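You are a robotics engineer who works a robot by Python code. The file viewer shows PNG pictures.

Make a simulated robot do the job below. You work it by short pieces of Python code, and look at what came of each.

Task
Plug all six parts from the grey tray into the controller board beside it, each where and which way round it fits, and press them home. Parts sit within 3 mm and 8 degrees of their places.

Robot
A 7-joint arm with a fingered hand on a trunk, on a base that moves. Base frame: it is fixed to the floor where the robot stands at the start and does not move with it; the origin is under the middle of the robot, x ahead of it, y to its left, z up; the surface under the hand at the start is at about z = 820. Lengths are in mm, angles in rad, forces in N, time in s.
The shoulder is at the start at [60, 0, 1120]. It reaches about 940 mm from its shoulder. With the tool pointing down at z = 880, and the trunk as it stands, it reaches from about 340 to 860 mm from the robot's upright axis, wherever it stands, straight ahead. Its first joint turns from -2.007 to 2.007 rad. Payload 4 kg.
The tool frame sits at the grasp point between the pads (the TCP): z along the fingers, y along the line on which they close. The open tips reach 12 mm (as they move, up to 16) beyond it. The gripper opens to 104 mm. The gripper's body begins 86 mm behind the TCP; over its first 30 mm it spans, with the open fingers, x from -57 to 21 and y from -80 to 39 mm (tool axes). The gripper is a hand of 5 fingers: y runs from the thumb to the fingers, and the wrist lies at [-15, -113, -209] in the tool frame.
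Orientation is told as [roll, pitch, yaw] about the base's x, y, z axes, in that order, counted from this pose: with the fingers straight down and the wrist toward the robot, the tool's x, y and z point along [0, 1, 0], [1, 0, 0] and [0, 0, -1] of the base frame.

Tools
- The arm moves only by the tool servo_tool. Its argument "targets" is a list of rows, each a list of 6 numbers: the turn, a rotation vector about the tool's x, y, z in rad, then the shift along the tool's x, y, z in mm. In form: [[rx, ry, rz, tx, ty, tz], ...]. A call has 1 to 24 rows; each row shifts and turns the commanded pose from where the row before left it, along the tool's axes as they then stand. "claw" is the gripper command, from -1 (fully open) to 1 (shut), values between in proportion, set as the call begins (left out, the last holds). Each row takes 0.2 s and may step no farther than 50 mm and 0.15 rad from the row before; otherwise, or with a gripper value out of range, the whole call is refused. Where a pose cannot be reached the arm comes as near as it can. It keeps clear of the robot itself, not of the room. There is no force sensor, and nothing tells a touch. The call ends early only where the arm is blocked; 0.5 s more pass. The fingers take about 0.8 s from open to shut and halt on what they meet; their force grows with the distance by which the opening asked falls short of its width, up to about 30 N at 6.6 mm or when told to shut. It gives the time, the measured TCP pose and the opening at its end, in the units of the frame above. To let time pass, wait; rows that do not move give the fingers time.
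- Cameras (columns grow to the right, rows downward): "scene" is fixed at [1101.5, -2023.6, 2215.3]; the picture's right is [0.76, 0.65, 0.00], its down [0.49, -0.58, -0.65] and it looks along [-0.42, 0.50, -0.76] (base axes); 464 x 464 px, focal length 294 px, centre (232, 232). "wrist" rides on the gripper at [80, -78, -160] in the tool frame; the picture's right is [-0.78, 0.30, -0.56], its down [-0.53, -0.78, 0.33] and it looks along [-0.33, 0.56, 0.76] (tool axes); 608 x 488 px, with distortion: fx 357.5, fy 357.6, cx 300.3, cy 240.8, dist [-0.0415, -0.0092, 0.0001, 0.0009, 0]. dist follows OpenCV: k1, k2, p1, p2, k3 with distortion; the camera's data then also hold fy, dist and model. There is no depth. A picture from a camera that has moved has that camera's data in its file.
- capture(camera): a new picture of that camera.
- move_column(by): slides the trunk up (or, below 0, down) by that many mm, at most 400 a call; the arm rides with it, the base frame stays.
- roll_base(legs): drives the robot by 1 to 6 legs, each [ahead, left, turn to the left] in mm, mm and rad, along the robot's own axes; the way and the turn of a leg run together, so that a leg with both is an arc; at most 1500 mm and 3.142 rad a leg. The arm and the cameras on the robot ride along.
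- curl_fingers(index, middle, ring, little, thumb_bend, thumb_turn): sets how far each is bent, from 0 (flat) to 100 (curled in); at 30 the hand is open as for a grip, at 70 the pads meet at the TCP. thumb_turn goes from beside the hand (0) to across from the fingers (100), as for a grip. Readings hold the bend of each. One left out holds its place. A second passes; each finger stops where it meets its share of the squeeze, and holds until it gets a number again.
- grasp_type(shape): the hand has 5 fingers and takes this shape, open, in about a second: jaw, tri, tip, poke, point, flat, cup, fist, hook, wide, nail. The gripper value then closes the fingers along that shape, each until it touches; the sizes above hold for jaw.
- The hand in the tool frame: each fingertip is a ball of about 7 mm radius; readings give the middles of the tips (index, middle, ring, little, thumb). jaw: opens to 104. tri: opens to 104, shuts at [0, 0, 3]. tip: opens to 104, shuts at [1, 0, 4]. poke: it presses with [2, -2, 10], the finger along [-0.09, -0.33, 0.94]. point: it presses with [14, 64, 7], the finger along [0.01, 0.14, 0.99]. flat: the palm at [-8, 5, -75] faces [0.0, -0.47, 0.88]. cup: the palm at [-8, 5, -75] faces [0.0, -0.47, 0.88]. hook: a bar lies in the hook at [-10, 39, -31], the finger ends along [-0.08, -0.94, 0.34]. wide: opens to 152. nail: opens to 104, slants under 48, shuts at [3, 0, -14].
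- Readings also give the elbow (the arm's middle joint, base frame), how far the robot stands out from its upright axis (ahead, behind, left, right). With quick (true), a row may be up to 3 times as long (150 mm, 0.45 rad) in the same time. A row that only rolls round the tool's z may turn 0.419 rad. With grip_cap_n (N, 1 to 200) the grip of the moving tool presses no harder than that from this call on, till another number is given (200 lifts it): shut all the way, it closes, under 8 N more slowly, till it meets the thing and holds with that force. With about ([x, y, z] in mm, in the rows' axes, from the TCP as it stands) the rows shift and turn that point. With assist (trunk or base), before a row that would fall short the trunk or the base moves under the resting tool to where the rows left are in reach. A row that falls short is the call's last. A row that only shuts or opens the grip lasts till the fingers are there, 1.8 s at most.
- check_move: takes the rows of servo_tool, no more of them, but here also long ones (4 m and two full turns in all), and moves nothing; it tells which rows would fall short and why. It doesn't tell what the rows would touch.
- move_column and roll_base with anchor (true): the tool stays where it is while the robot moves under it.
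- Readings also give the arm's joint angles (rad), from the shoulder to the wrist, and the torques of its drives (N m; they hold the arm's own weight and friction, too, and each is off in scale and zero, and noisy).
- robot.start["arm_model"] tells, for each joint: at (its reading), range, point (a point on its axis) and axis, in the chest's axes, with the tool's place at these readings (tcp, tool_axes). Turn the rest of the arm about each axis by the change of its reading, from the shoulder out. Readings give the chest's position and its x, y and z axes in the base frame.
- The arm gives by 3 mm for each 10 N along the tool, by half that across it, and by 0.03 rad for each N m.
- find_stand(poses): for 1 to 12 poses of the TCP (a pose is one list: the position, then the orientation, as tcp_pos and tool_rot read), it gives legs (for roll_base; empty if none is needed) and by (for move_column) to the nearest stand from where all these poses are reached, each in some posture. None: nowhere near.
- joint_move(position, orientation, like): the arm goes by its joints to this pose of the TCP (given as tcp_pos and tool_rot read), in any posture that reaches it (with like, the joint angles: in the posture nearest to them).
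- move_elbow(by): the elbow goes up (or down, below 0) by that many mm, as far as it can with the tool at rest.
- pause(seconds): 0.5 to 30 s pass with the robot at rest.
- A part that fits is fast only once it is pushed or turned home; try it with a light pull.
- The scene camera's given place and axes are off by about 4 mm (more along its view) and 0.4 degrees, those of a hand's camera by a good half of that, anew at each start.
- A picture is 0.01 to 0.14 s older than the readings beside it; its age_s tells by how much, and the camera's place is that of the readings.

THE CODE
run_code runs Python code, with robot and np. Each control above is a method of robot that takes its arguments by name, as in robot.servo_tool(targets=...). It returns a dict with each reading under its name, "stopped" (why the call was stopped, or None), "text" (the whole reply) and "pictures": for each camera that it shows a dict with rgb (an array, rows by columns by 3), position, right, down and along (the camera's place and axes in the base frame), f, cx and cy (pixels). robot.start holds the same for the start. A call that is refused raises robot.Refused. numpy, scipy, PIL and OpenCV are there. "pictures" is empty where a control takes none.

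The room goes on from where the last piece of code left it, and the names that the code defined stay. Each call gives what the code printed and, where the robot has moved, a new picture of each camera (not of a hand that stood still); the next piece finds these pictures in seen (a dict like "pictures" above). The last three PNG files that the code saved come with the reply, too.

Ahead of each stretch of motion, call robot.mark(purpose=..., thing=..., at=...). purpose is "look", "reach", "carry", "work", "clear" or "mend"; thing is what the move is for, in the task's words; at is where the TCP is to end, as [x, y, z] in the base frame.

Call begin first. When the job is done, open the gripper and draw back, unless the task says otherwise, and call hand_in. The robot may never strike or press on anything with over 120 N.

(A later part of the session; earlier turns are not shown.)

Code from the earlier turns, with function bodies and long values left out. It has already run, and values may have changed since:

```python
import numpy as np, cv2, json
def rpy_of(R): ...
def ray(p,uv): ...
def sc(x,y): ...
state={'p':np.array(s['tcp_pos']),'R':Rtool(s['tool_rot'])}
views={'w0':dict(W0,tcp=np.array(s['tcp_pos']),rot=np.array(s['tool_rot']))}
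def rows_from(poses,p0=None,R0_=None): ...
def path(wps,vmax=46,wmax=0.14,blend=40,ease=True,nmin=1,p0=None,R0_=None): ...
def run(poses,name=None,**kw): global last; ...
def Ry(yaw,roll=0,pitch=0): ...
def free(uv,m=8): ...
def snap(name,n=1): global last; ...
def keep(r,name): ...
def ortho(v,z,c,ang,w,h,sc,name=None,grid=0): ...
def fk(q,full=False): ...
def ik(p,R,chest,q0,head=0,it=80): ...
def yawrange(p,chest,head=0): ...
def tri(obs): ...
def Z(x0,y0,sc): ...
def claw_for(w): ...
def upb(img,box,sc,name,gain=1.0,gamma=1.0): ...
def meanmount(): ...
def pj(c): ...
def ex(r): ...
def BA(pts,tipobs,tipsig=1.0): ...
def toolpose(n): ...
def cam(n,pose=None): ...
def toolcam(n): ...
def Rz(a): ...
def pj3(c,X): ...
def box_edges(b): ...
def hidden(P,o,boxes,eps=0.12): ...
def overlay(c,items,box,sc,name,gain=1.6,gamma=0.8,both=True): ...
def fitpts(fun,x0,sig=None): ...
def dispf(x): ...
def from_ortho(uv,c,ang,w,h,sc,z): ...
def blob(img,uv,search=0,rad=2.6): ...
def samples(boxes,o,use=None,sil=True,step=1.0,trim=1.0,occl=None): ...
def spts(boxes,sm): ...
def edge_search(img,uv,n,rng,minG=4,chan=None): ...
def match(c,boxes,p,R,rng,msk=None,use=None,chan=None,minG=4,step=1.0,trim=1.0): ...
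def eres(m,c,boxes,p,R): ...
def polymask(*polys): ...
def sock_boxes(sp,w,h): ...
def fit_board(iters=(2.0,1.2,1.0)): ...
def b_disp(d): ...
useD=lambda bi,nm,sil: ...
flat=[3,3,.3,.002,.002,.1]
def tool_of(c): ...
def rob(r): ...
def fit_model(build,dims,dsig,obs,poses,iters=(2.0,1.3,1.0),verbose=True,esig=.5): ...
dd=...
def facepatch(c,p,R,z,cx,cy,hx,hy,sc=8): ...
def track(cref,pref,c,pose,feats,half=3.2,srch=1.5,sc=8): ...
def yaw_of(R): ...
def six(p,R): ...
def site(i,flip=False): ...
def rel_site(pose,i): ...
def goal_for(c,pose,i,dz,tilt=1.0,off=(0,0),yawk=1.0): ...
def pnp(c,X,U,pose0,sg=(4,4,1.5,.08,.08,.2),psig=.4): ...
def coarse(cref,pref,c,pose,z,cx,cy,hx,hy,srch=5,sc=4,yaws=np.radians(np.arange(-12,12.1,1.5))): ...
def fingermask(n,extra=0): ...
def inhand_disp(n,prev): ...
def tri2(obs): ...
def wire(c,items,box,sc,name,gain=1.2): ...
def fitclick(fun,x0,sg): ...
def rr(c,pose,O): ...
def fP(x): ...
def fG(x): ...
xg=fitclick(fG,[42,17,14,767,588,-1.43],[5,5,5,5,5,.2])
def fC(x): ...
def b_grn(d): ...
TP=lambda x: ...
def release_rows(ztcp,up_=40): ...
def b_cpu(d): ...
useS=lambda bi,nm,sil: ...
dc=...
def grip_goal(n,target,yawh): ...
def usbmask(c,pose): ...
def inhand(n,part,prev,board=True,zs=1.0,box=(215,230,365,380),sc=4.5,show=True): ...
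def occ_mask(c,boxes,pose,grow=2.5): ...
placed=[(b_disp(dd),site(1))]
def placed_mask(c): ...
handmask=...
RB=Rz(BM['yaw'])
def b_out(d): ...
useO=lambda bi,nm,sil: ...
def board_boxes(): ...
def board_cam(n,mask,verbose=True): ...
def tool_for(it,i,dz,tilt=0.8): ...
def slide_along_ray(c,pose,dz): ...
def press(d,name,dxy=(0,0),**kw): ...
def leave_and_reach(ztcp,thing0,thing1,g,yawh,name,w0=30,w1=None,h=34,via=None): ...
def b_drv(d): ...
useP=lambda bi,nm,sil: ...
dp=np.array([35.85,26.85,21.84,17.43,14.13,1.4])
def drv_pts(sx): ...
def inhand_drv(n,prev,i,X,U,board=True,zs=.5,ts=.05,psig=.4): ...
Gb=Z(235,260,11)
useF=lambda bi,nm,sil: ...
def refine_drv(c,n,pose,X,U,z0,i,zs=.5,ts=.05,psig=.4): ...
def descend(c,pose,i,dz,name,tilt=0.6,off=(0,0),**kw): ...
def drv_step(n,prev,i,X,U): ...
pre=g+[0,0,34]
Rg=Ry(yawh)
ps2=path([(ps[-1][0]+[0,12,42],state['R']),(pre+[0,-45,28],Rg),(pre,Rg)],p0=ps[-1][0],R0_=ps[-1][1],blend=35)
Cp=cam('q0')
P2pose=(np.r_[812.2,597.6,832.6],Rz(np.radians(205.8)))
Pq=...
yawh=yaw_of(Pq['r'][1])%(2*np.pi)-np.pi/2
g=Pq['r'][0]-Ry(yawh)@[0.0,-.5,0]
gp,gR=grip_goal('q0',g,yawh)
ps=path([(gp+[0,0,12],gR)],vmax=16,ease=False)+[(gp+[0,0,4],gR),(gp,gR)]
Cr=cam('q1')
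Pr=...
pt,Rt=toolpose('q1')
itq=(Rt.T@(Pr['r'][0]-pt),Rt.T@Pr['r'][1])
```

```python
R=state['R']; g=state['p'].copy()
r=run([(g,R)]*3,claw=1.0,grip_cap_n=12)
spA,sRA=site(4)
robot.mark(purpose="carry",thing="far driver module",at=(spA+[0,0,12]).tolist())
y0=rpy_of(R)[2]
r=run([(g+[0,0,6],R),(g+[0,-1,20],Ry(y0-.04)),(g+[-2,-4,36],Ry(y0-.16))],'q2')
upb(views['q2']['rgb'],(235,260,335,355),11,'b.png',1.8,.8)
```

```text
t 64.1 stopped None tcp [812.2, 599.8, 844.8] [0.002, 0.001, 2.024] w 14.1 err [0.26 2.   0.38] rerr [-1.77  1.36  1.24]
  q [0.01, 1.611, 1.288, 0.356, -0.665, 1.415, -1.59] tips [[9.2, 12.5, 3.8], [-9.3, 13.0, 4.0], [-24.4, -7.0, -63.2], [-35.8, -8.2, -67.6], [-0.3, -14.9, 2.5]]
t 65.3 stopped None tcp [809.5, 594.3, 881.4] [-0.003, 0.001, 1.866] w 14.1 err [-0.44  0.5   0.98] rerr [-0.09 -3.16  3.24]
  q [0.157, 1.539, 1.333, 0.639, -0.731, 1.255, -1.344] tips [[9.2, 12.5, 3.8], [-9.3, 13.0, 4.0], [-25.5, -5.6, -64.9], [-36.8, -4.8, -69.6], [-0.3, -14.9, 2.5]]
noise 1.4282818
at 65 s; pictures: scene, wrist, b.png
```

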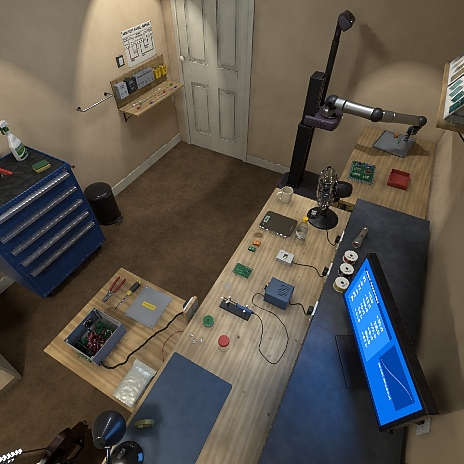

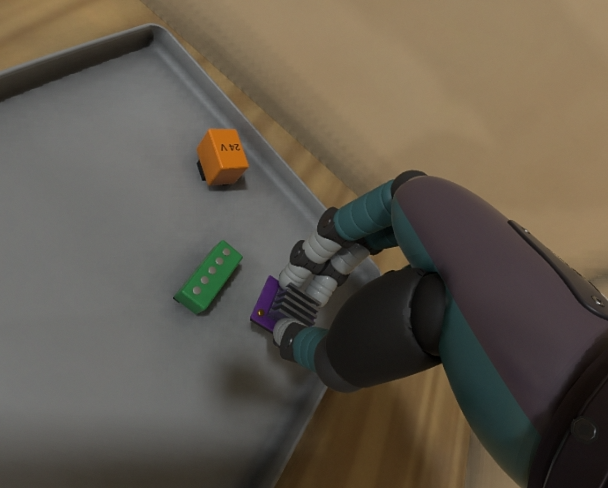

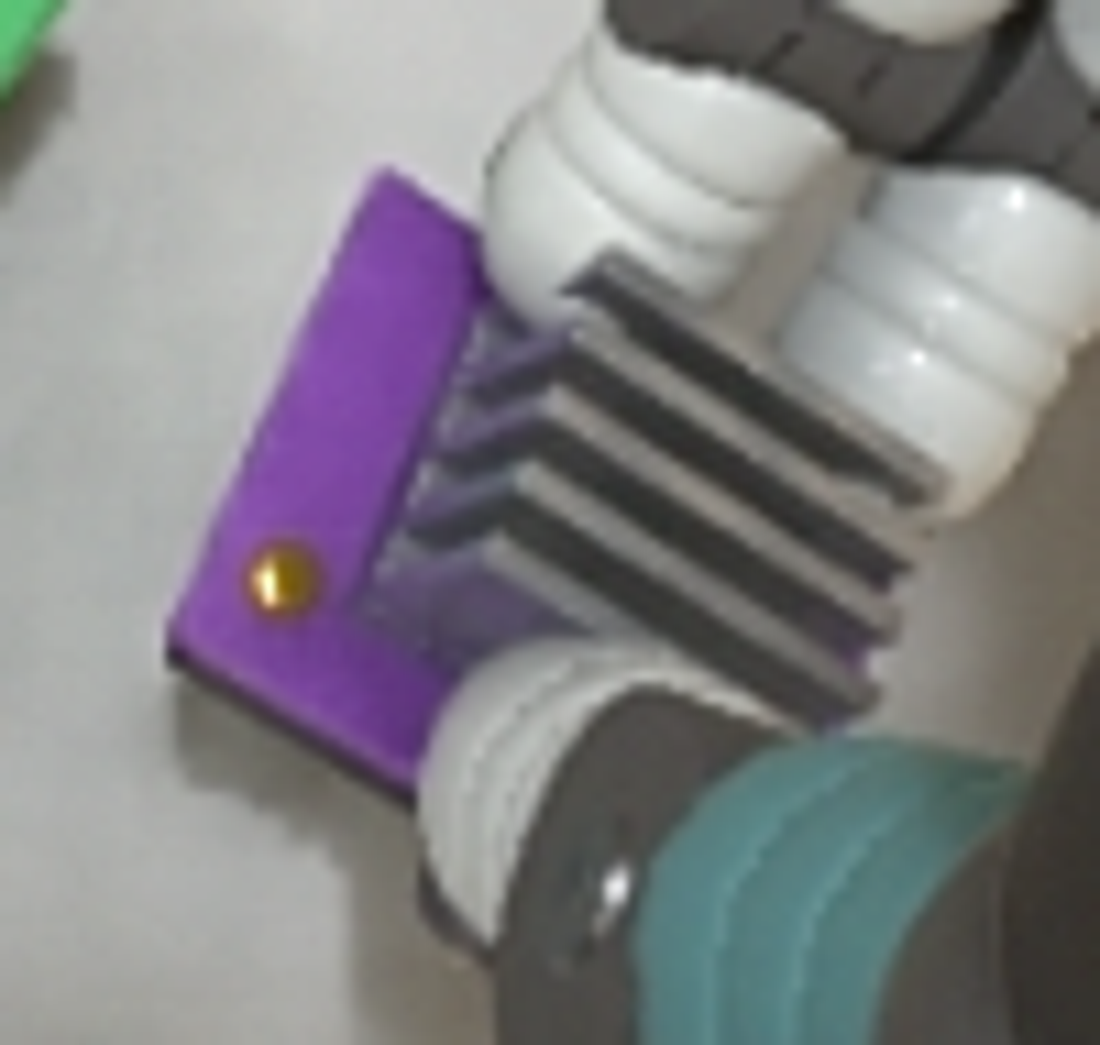

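```python
pc_,fn,ff=drv_pts(1); Xq=pc_+fn
Uq=[Gb(385,160),Gb(160,635),Gb(614,243),Gb(584,312),Gb(554,383),Gb(524,455),Gb(494,527)]
c,pose,itq2=inhand_drv('q2',itq,4,Xq,Uq,board=False); p_,R_=tool_of(c)
pose=refine_drv(c,'q2',pose,Xq,Uq,(p_+R_@itq[0])[2],4); itq2=(R_.T@(pose[0]-p_),R_.T@pose[1]); print(itq2[0])
gp,gR=tool_for(itq2,4,11.5); gp=gp-[0.8,0,0.4]; print(gp,np.degrees(rpy_of(gR)))
p0=state['p'].copy(); y0=rpy_of(state['R'])[2]; y1=rpy_of(gR)[2]
pa=p0+[-5,-30,32]; pb=gp+[0,20,45]; ya,yb=y0-.15,y1+.25
wps=[(pa,Ry(ya))]+[(pa+(pb-pa)*t,Ry(ya+(yb-ya)*t)) for t in(.33,.66,1)]
ps=path(wps+[(gp+[0,0,6],gR)],blend=30,wmax=.149)+[(gp,gR)]
print(len(ps), max(np.linalg.norm(r_[:3]) for r_ in rows_from(ps)))
print(robot.check_move(targets=rows_from(ps[:24]))['text'])
```

```text
pnp rms 0.23
dims [35.85 26.85 21.84 17.43 14.13  1.4 ] rms [(0.11, 65)] [0.28]
h [808.67 593.11 869.51] deg [  -0.6    -0.8  -164.91] sd [0.1  0.22 0.41] [0.45 0.43 0.33]
tool [808.93 594.05 881.5 ] cmd [809.94 593.8  880.42] in tool [ 0.53 -0.8  12.  ]
dims [35.85 26.85 21.84 17.43 14.13  1.4 ] rms [(0.18, 282)] [0.28]
h [808.67 593.21 869.2 ] deg [  -0.63   -0.45 -164.83] sd [0.12 0.23 0.36] [0.33 0.35 0.27]
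REL SITE [301.38 538.54  21.81] [ -0.41   1.14 178.75]
[ 0.5  -0.7  12.31]
[670.59  -9.27 870.8 ] [  0.17  -0.5  -71.83]
24 0.14395547680214496
every row is in reach
fingertips at the last pose, as now bent (base frame): [[684.0, -19.0, 868.0], [667.0, -25.0, 868.0], [646.0, -12.0, 937.0], [634.0, -16.0, 942.0], [667.0, 5.0, 869.0]]
at 65 s; pictures: scene, wrist, a.png
```

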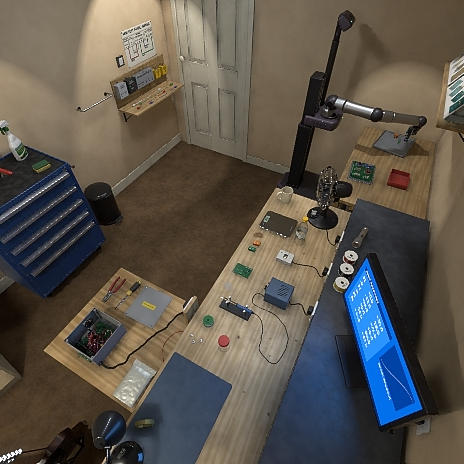

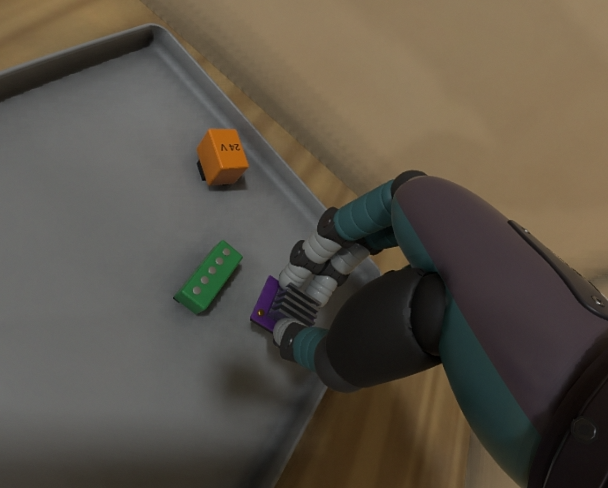

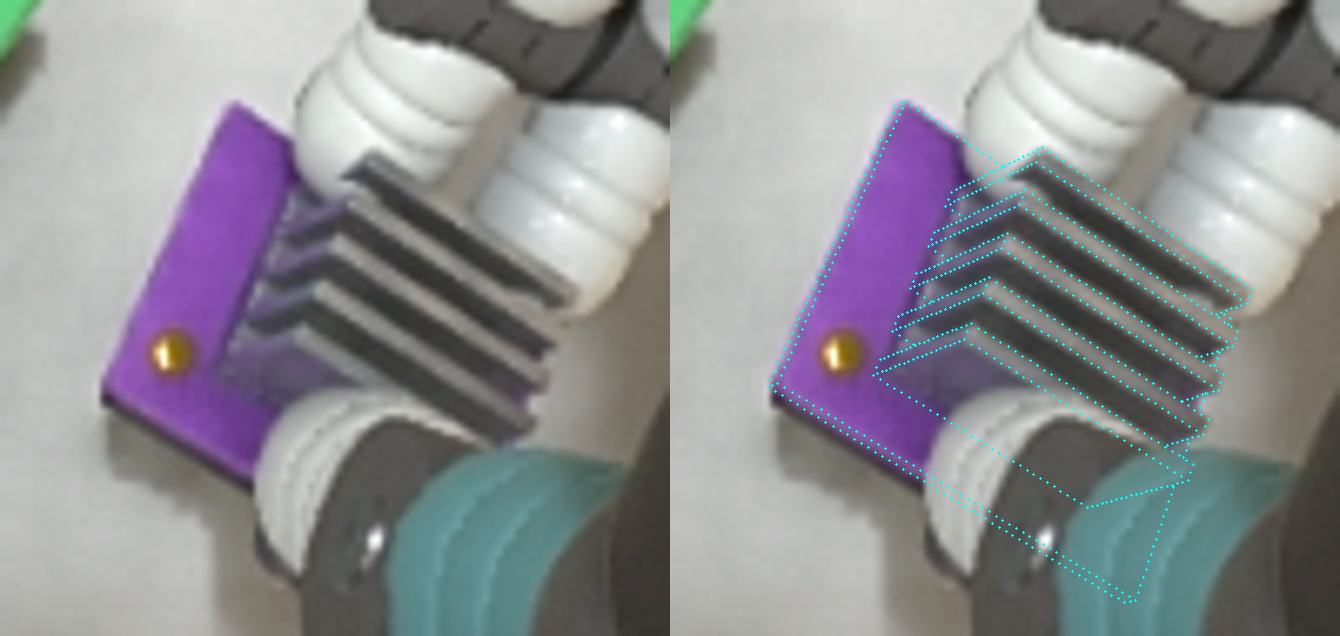

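```python
r=run(ps,'q3'); print('tq',r['joint torques'])
upb(views['q3']['rgb'],(235,260,335,355),11,'b.png',2.2,.8)
```

```text
t 71.3 stopped None tcp [670.9, -8.8, 870.3] [-0.004, -0.01, -1.25] w 14.1 err [ 0.31  0.47 -0.5 ] rerr [-3.44  6.23  3.66]
  q [0.028, 0.92, -0.742, 1.836, 0.124, 0.157, 0.906] tips [[9.2, 12.5, 3.8], [-8.9, 12.2, 4.8], [-25.5, -5.6, -64.9], [-36.8, -4.8, -69.6], [-0.3, -14.9, 2.5]]
noise 1.1095259
tq [-1.4, -15.39, -4.74, -3.16, -0.07, -0.5, 0.03]
at 71 s; pictures: scene, wrist, b.png
```

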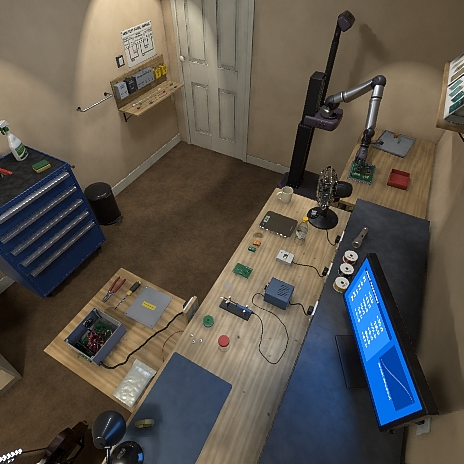

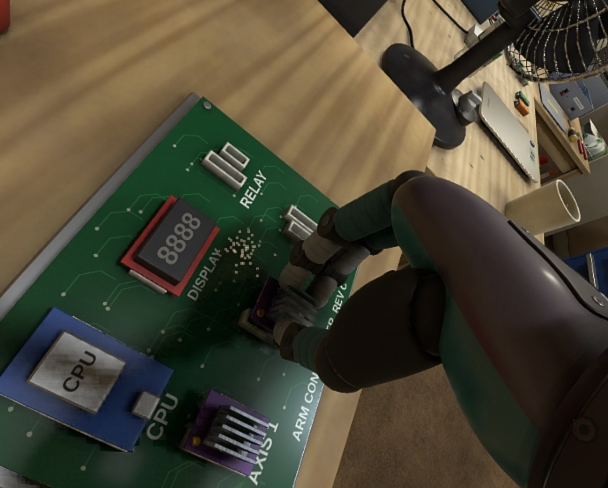

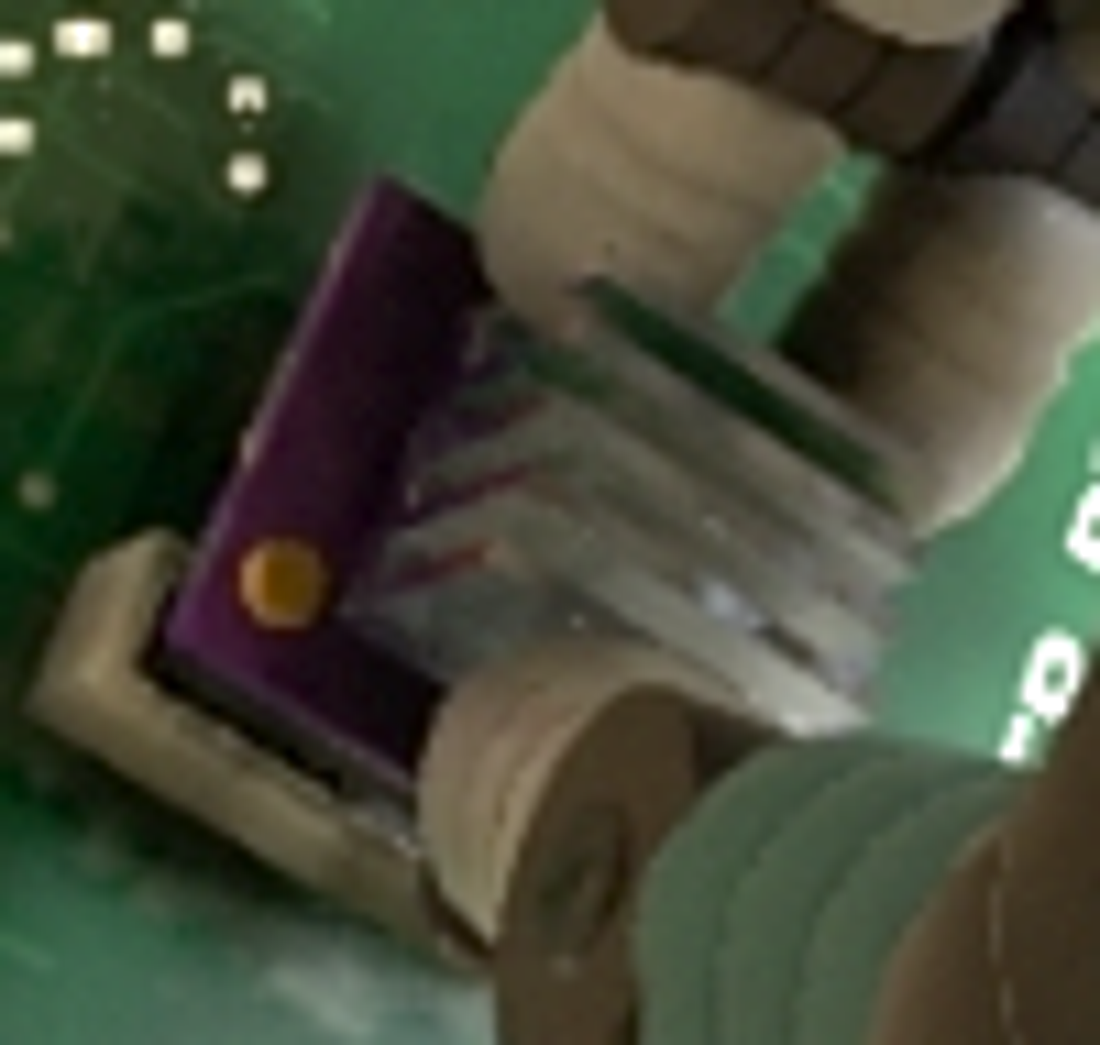

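```python
cq2=cam('q2'); p_,R_=tool_of(cq2); pose2=(p_+R_@itq2[0],R_@itq2[1])
def on_part(c,pose,uv,z):
    d=ray(c,[uv])[0]@pose[1]; o=(c['position']-pose[0])@pose[1]; return o+d*(z-o[2])/d[2]
gold=on_part(cq2,pose2,Gb(285,578),1.5); print('gold',gold)
Xq3=pc_+[gold,gold]; Uq3=[Gb(380,167),Gb(159,640),Gb(283,582),Gb(283,582)]
c_3,poseq3,itq3=inhand_drv('q3',itq2,4,Xq3,Uq3,zs=.3,ts=.01)
def check_placed(c,n,items):
    for nm,build,d,use,i in items:
        sp,sR=site(i); mk=handmask|fingermask(n,2)
        if nm=='cpu': mk=mk|usbmask(c,(sp,sR))
        _,P,M=fit_model(build,d,[1e-3]*len(d),[dict(c=c,k=nm,use=use,mask=mk)],{nm:(six(sp,sR),[.25,.25,3,.03,.03,.02])},iters=(2,1.3,1),verbose=False)
        print(nm,*rel_site(P[nm],i),M[0]['ok'].sum())
check_placed(c_3,'q3',[('cpu',b_cpu,dc,useS,0),('disp',b_disp,dd,useD,1),('a1',b_drv,dp,useF,3)])
overlay(c_3,[(b_cpu(dc),*site(0),(0,255,255)),(b_disp(dd),*site(1),(0,255,255)),(b_drv(dp),*site(3),(0,255,255))],(0,185,300,488),4,'b.png',both=False)
```

```text
gold [14.52  9.03  1.5 ]
board fit [0.25 0.78 0.3 ] [-1.05 -2.26  0.74] sd [0.03 0.03 0.06] edges 150 0.39 outline 178 0.26 vias 23 0.13
pnp rms 0.22
dims [35.85 26.85 21.84 17.43 14.13  1.4 ] rms [(0.19, 65)] [0.22]
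h [672.38  -7.1  858.55] deg [-0.    0.05 17.04] sd [0.08 0.18 0.29] [0.47 0.51 0.33]
tool [671.98  -8.11 870.83] cmd [670.59  -9.27 870.8 ] in tool [ 0.72 -0.97 12.27]
REL SITE [ 1.04  1.19 11.16] [0.01 0.04 0.63]
cpu [-0.04  0.17  1.07] [-4.16  0.37 -0.11] 308
disp [-0.23  0.34  1.3 ] [ 0.47 -0.89  0.04] 380
a1 [0.07 0.15 0.46] [-0.22  0.02  0.39] 459
at 71 s; pictures: a.png, b.png
```

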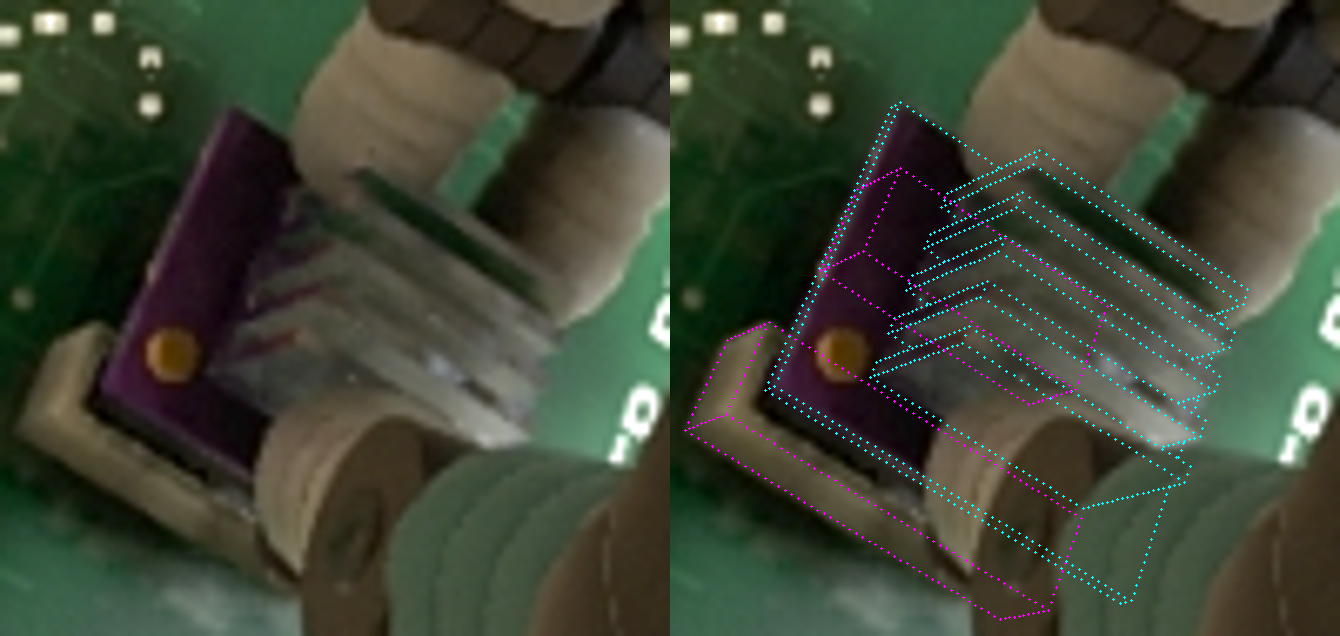

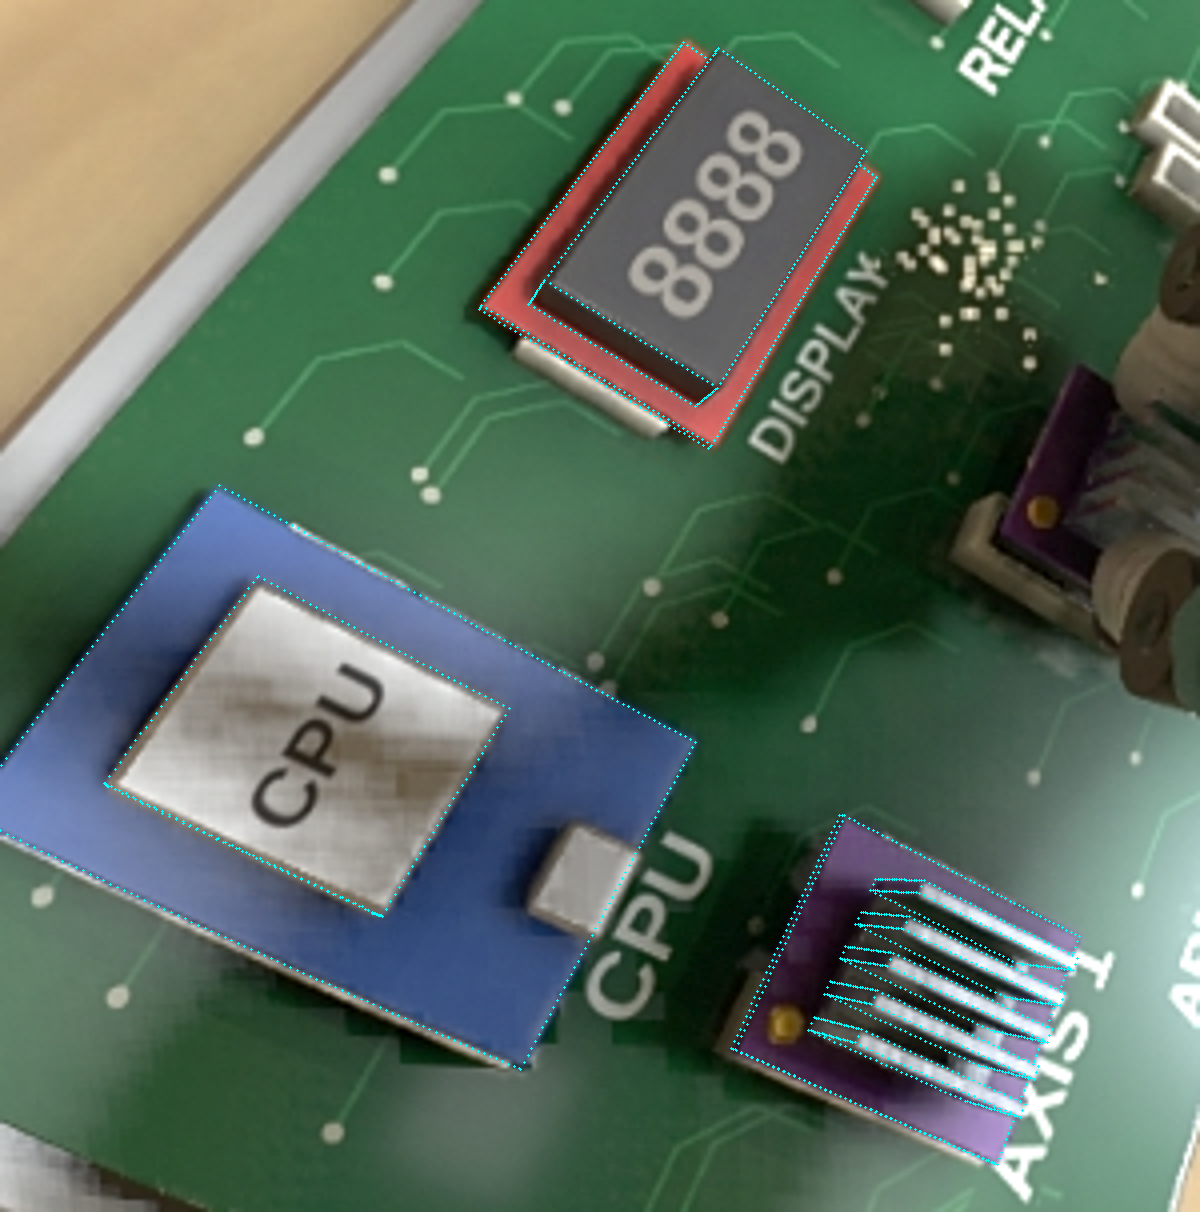

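```python
descend(c_3,poseq3,4,3.0,'q4',off=(-.3,0))
upb(views['q4']['rgb'],(235,260,335,355),11,'b.png',2.2,.8)
c_4,poseq4,itq4=inhand_drv('q4',itq3,4,Xq3,Uq3,zs=.3,ts=.01)
```

```text
t 72.2 stopped None tcp [670.7, -11.5, 866.1] [0.005, -0.007, -1.259] w 12.2 err [ 1.07 -0.71  3.47] rerr [ 2.19 -0.92  5.7 ]
  q [0.042, 0.927, -0.731, 1.834, 0.131, 0.145, 0.908] tips [[9.2, 12.5, 3.8], [-7.5, 11.9, 4.2], [-25.3, -4.8, -66.7], [-36.8, -4.8, -69.6], [-0.3, -14.9, 2.5]]
noise 1.464802
tq [ -0.66 -13.5   -3.83  -2.24  -0.07  -0.15  -0.11]
board fit [0.29 1.55 0.04] [-0.86 -2.43  0.37] sd [0.03 0.03 0.06] edges 130 0.33 outline 171 0.24 vias 26 0.14
pnp rms 0.22
dims [35.85 26.85 21.84 17.43 14.13  1.4 ] rms [(0.24, 54)] [0.4]
h [671.69  -9.24 854.13] deg [ 0.1  -0.25 17.56] sd [0.09 0.18 0.29] [0.52 0.54 0.36]
tool [671.23  -9.79 866.45] cmd [669.63 -10.79 862.63] in tool [ 0.53 -0.48 12.31]
REL SITE [-0.22 -0.66  6.75] [ 0.02 -0.27  1.15]
at 72 s; pictures: scene, wrist, b.png, a.png
```

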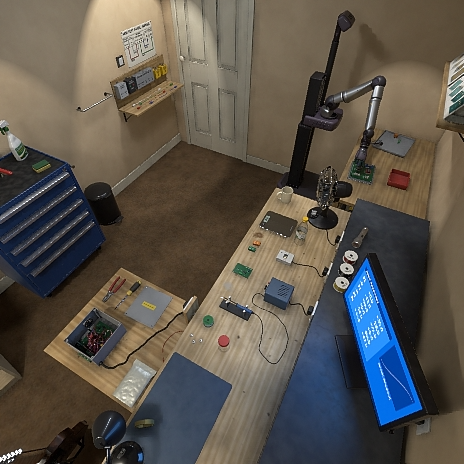

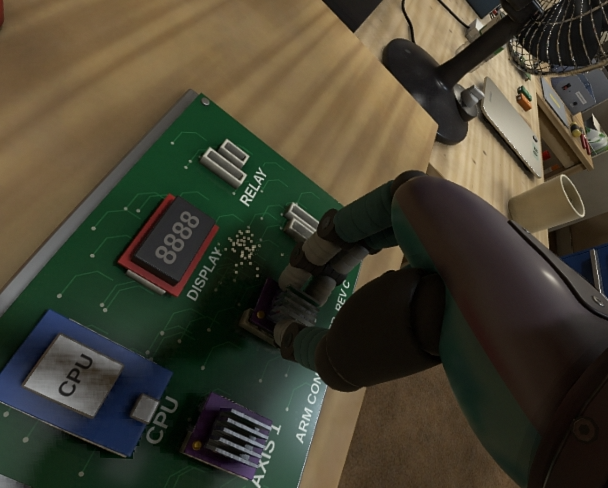

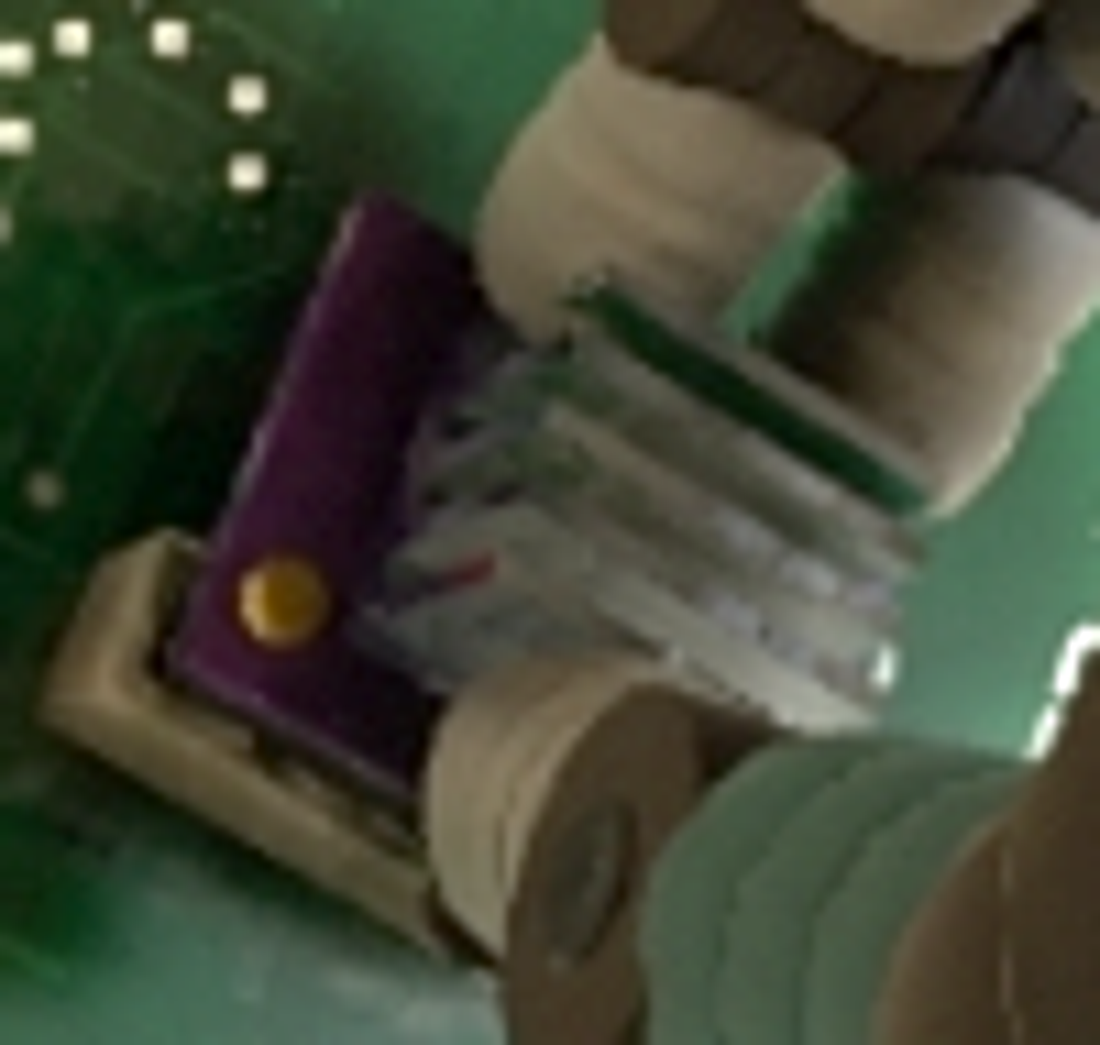

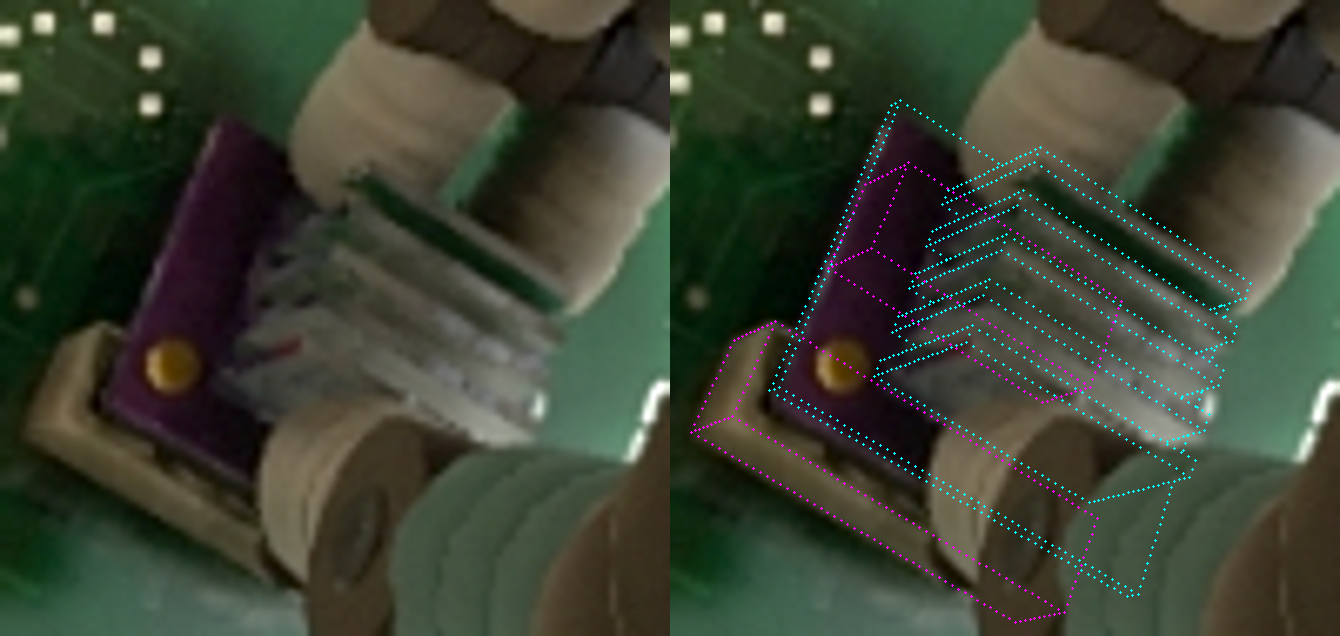

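```python
Uq4=[Gb(367,186),Gb(160,662),Gb(283,601),Gb(283,601)]
c_4,poseq4,itq4=inhand_drv('q4',itq3,4,Xq3,Uq4,zs=.3,ts=.02)
```

```text
board fit [0.29 1.55 0.04] [-0.86 -2.43  0.37] sd [0.03 0.03 0.06] edges 130 0.33 outline 171 0.24 vias 26 0.14
pnp rms 0.23
dims [35.85 26.85 21.84 17.43 14.13  1.4 ] rms [(0.17, 64)] [0.28]
h [671.34  -8.39 854.17] deg [ 0.83  0.07 18.03] sd [0.09 0.21 0.29] [0.67 0.83 0.36]
tool [671.23  -9.79 866.45] cmd [669.63 -10.79 862.63] in tool [ 0.46 -1.39 12.27]
REL SITE [-0.32  0.25  6.79] [ 0.82 -0.18  1.62]
at 72 s; pictures: a.png
```

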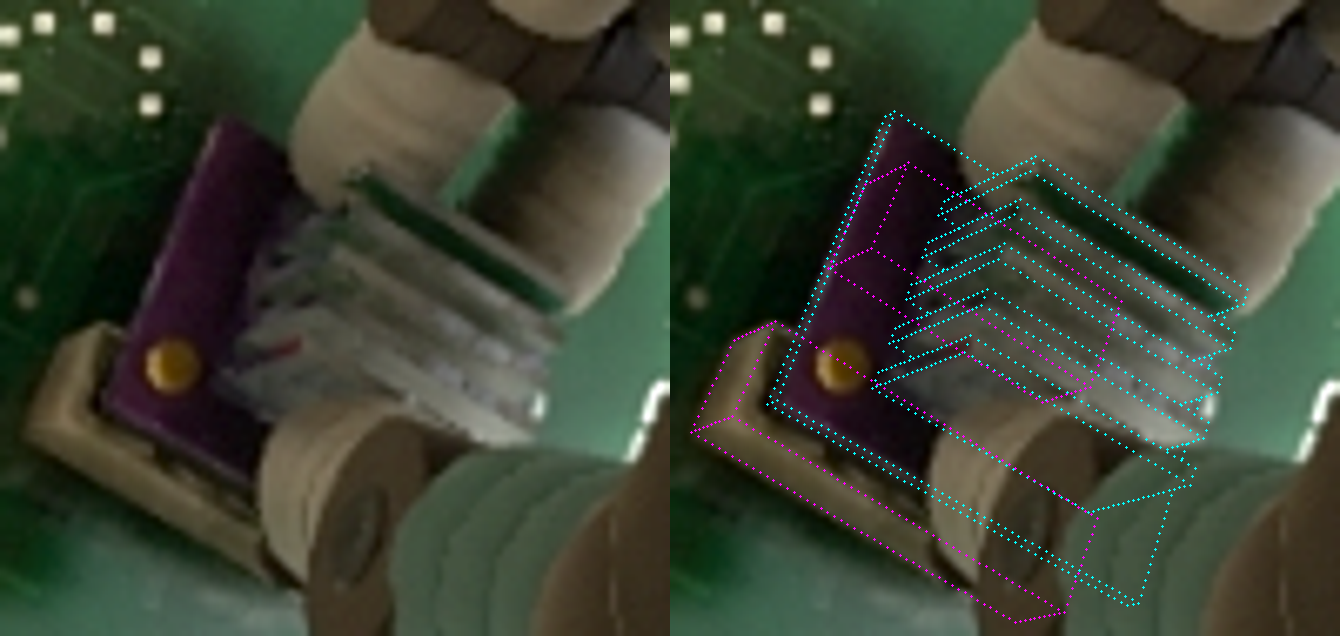

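```python
robot.mark(purpose="work",thing="far driver module",at=[671.5,-9,859.5])
R=Rz(np.radians(-1.2))@state['R']; p0=state['p']+RB@[0.1,0.3,0]
r=run([(p0+[0,0,0],R),(p0+[0,0,-3.5],R),(p0+[0,0,-7],R)],'q5'); print('tq',r['joint torques'])
upb(views['q5']['rgb'],(235,260,335,355),11,'b.png',2.2,.8)
```

```text
t 73.4 stopped None tcp [671.4, -10.3, 861.0] [-0.001, -0.014, -1.282] w 11.9 err [1.76 0.17 5.37] rerr [-6.24  2.81  3.58]
  q [0.024, 0.955, -0.747, 1.822, 0.147, 0.159, 0.932] tips [[9.2, 12.5, 3.8], [-7.5, 11.9, 4.2], [-25.3, -4.8, -66.7], [-36.8, -4.8, -69.6], [-0.3, -14.9, 2.5]]
noise 4.541024
tq [-0.17, -12.31, -2.98, -0.96, -0.08, 0.03, -0.03]
at 73 s; pictures: scene, wrist, b.png
```

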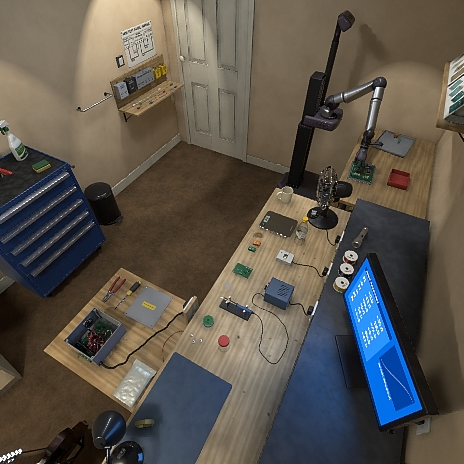

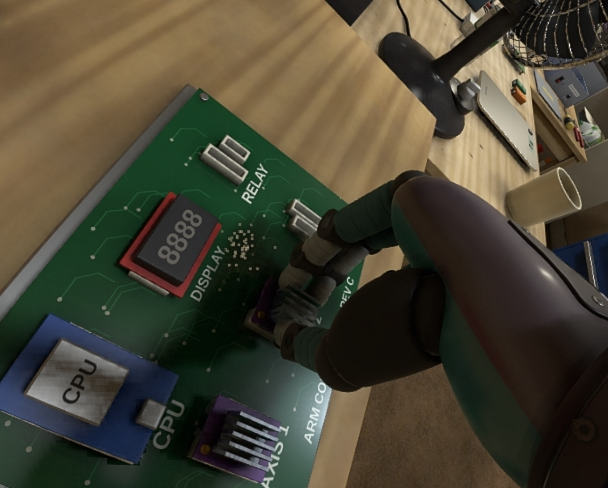

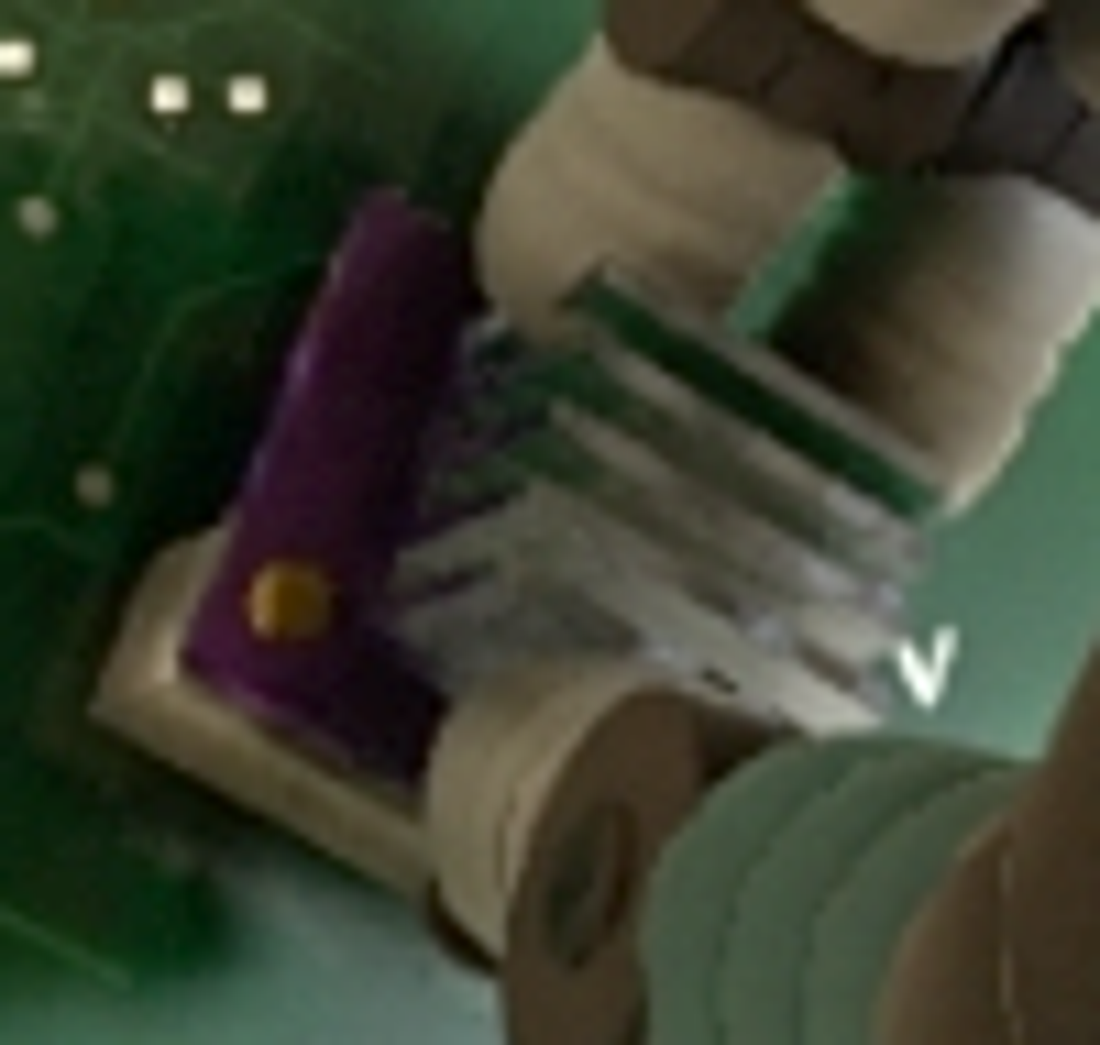

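```python
c_5,poseq5,itq5=inhand_drv('q5',itq4,4,Xq3,[Gb(375,182),Gb(172,662),Gb(290,601),Gb(290,601)],zs=.3,ts=.02)
press(8,'q6',(-.3,0))
upb(views['q6']['rgb'],(235,260,335,355),11,'b.png',2.2,.8)
```

```text
board fit [-0.27  1.04  0.43] [-0.86 -1.11  0.22] sd [0.03 0.03 0.06] edges 125 0.37 outline 166 0.21 vias 24 0.15
pnp rms 0.11
dims [35.85 26.85 21.84 17.43 14.13  1.4 ] rms [(0.42, 54)] [0.17]
h [671.75  -8.88 849.16] deg [-0.86  0.25 17.64] sd [0.1  0.24 0.29] [0.78 0.92 0.41]
tool [671.89  -9.6  861.39] cmd [669.64 -10.47 855.63] in tool [ 0.06 -0.89 12.22]
REL SITE [-0.06 -0.34  1.78] [-0.75  0.49  1.22]
t 74.4 stopped None tcp [670.5, -10.6, 858.4] [0.004, -0.017, -1.279] w 15.8 err [ 1.15 -0.04 10.77] rerr [-7.7  -2.85  6.63]
  q [0.026, 0.967, -0.744, 1.819, 0.15, 0.148, 0.934] tips [[6.8, 13.1, 2.7], [-7.8, 11.4, 2.5], [-25.3, -4.8, -66.7], [-36.8, -4.8, -69.6], [0.5, -16.5, 2.0]]
noise 2.999985
tq [ 0.22 -8.66  0.39  1.1  -0.08  0.99 -0.2 ]
at 74 s; pictures: scene, wrist, a.png, b.png
```

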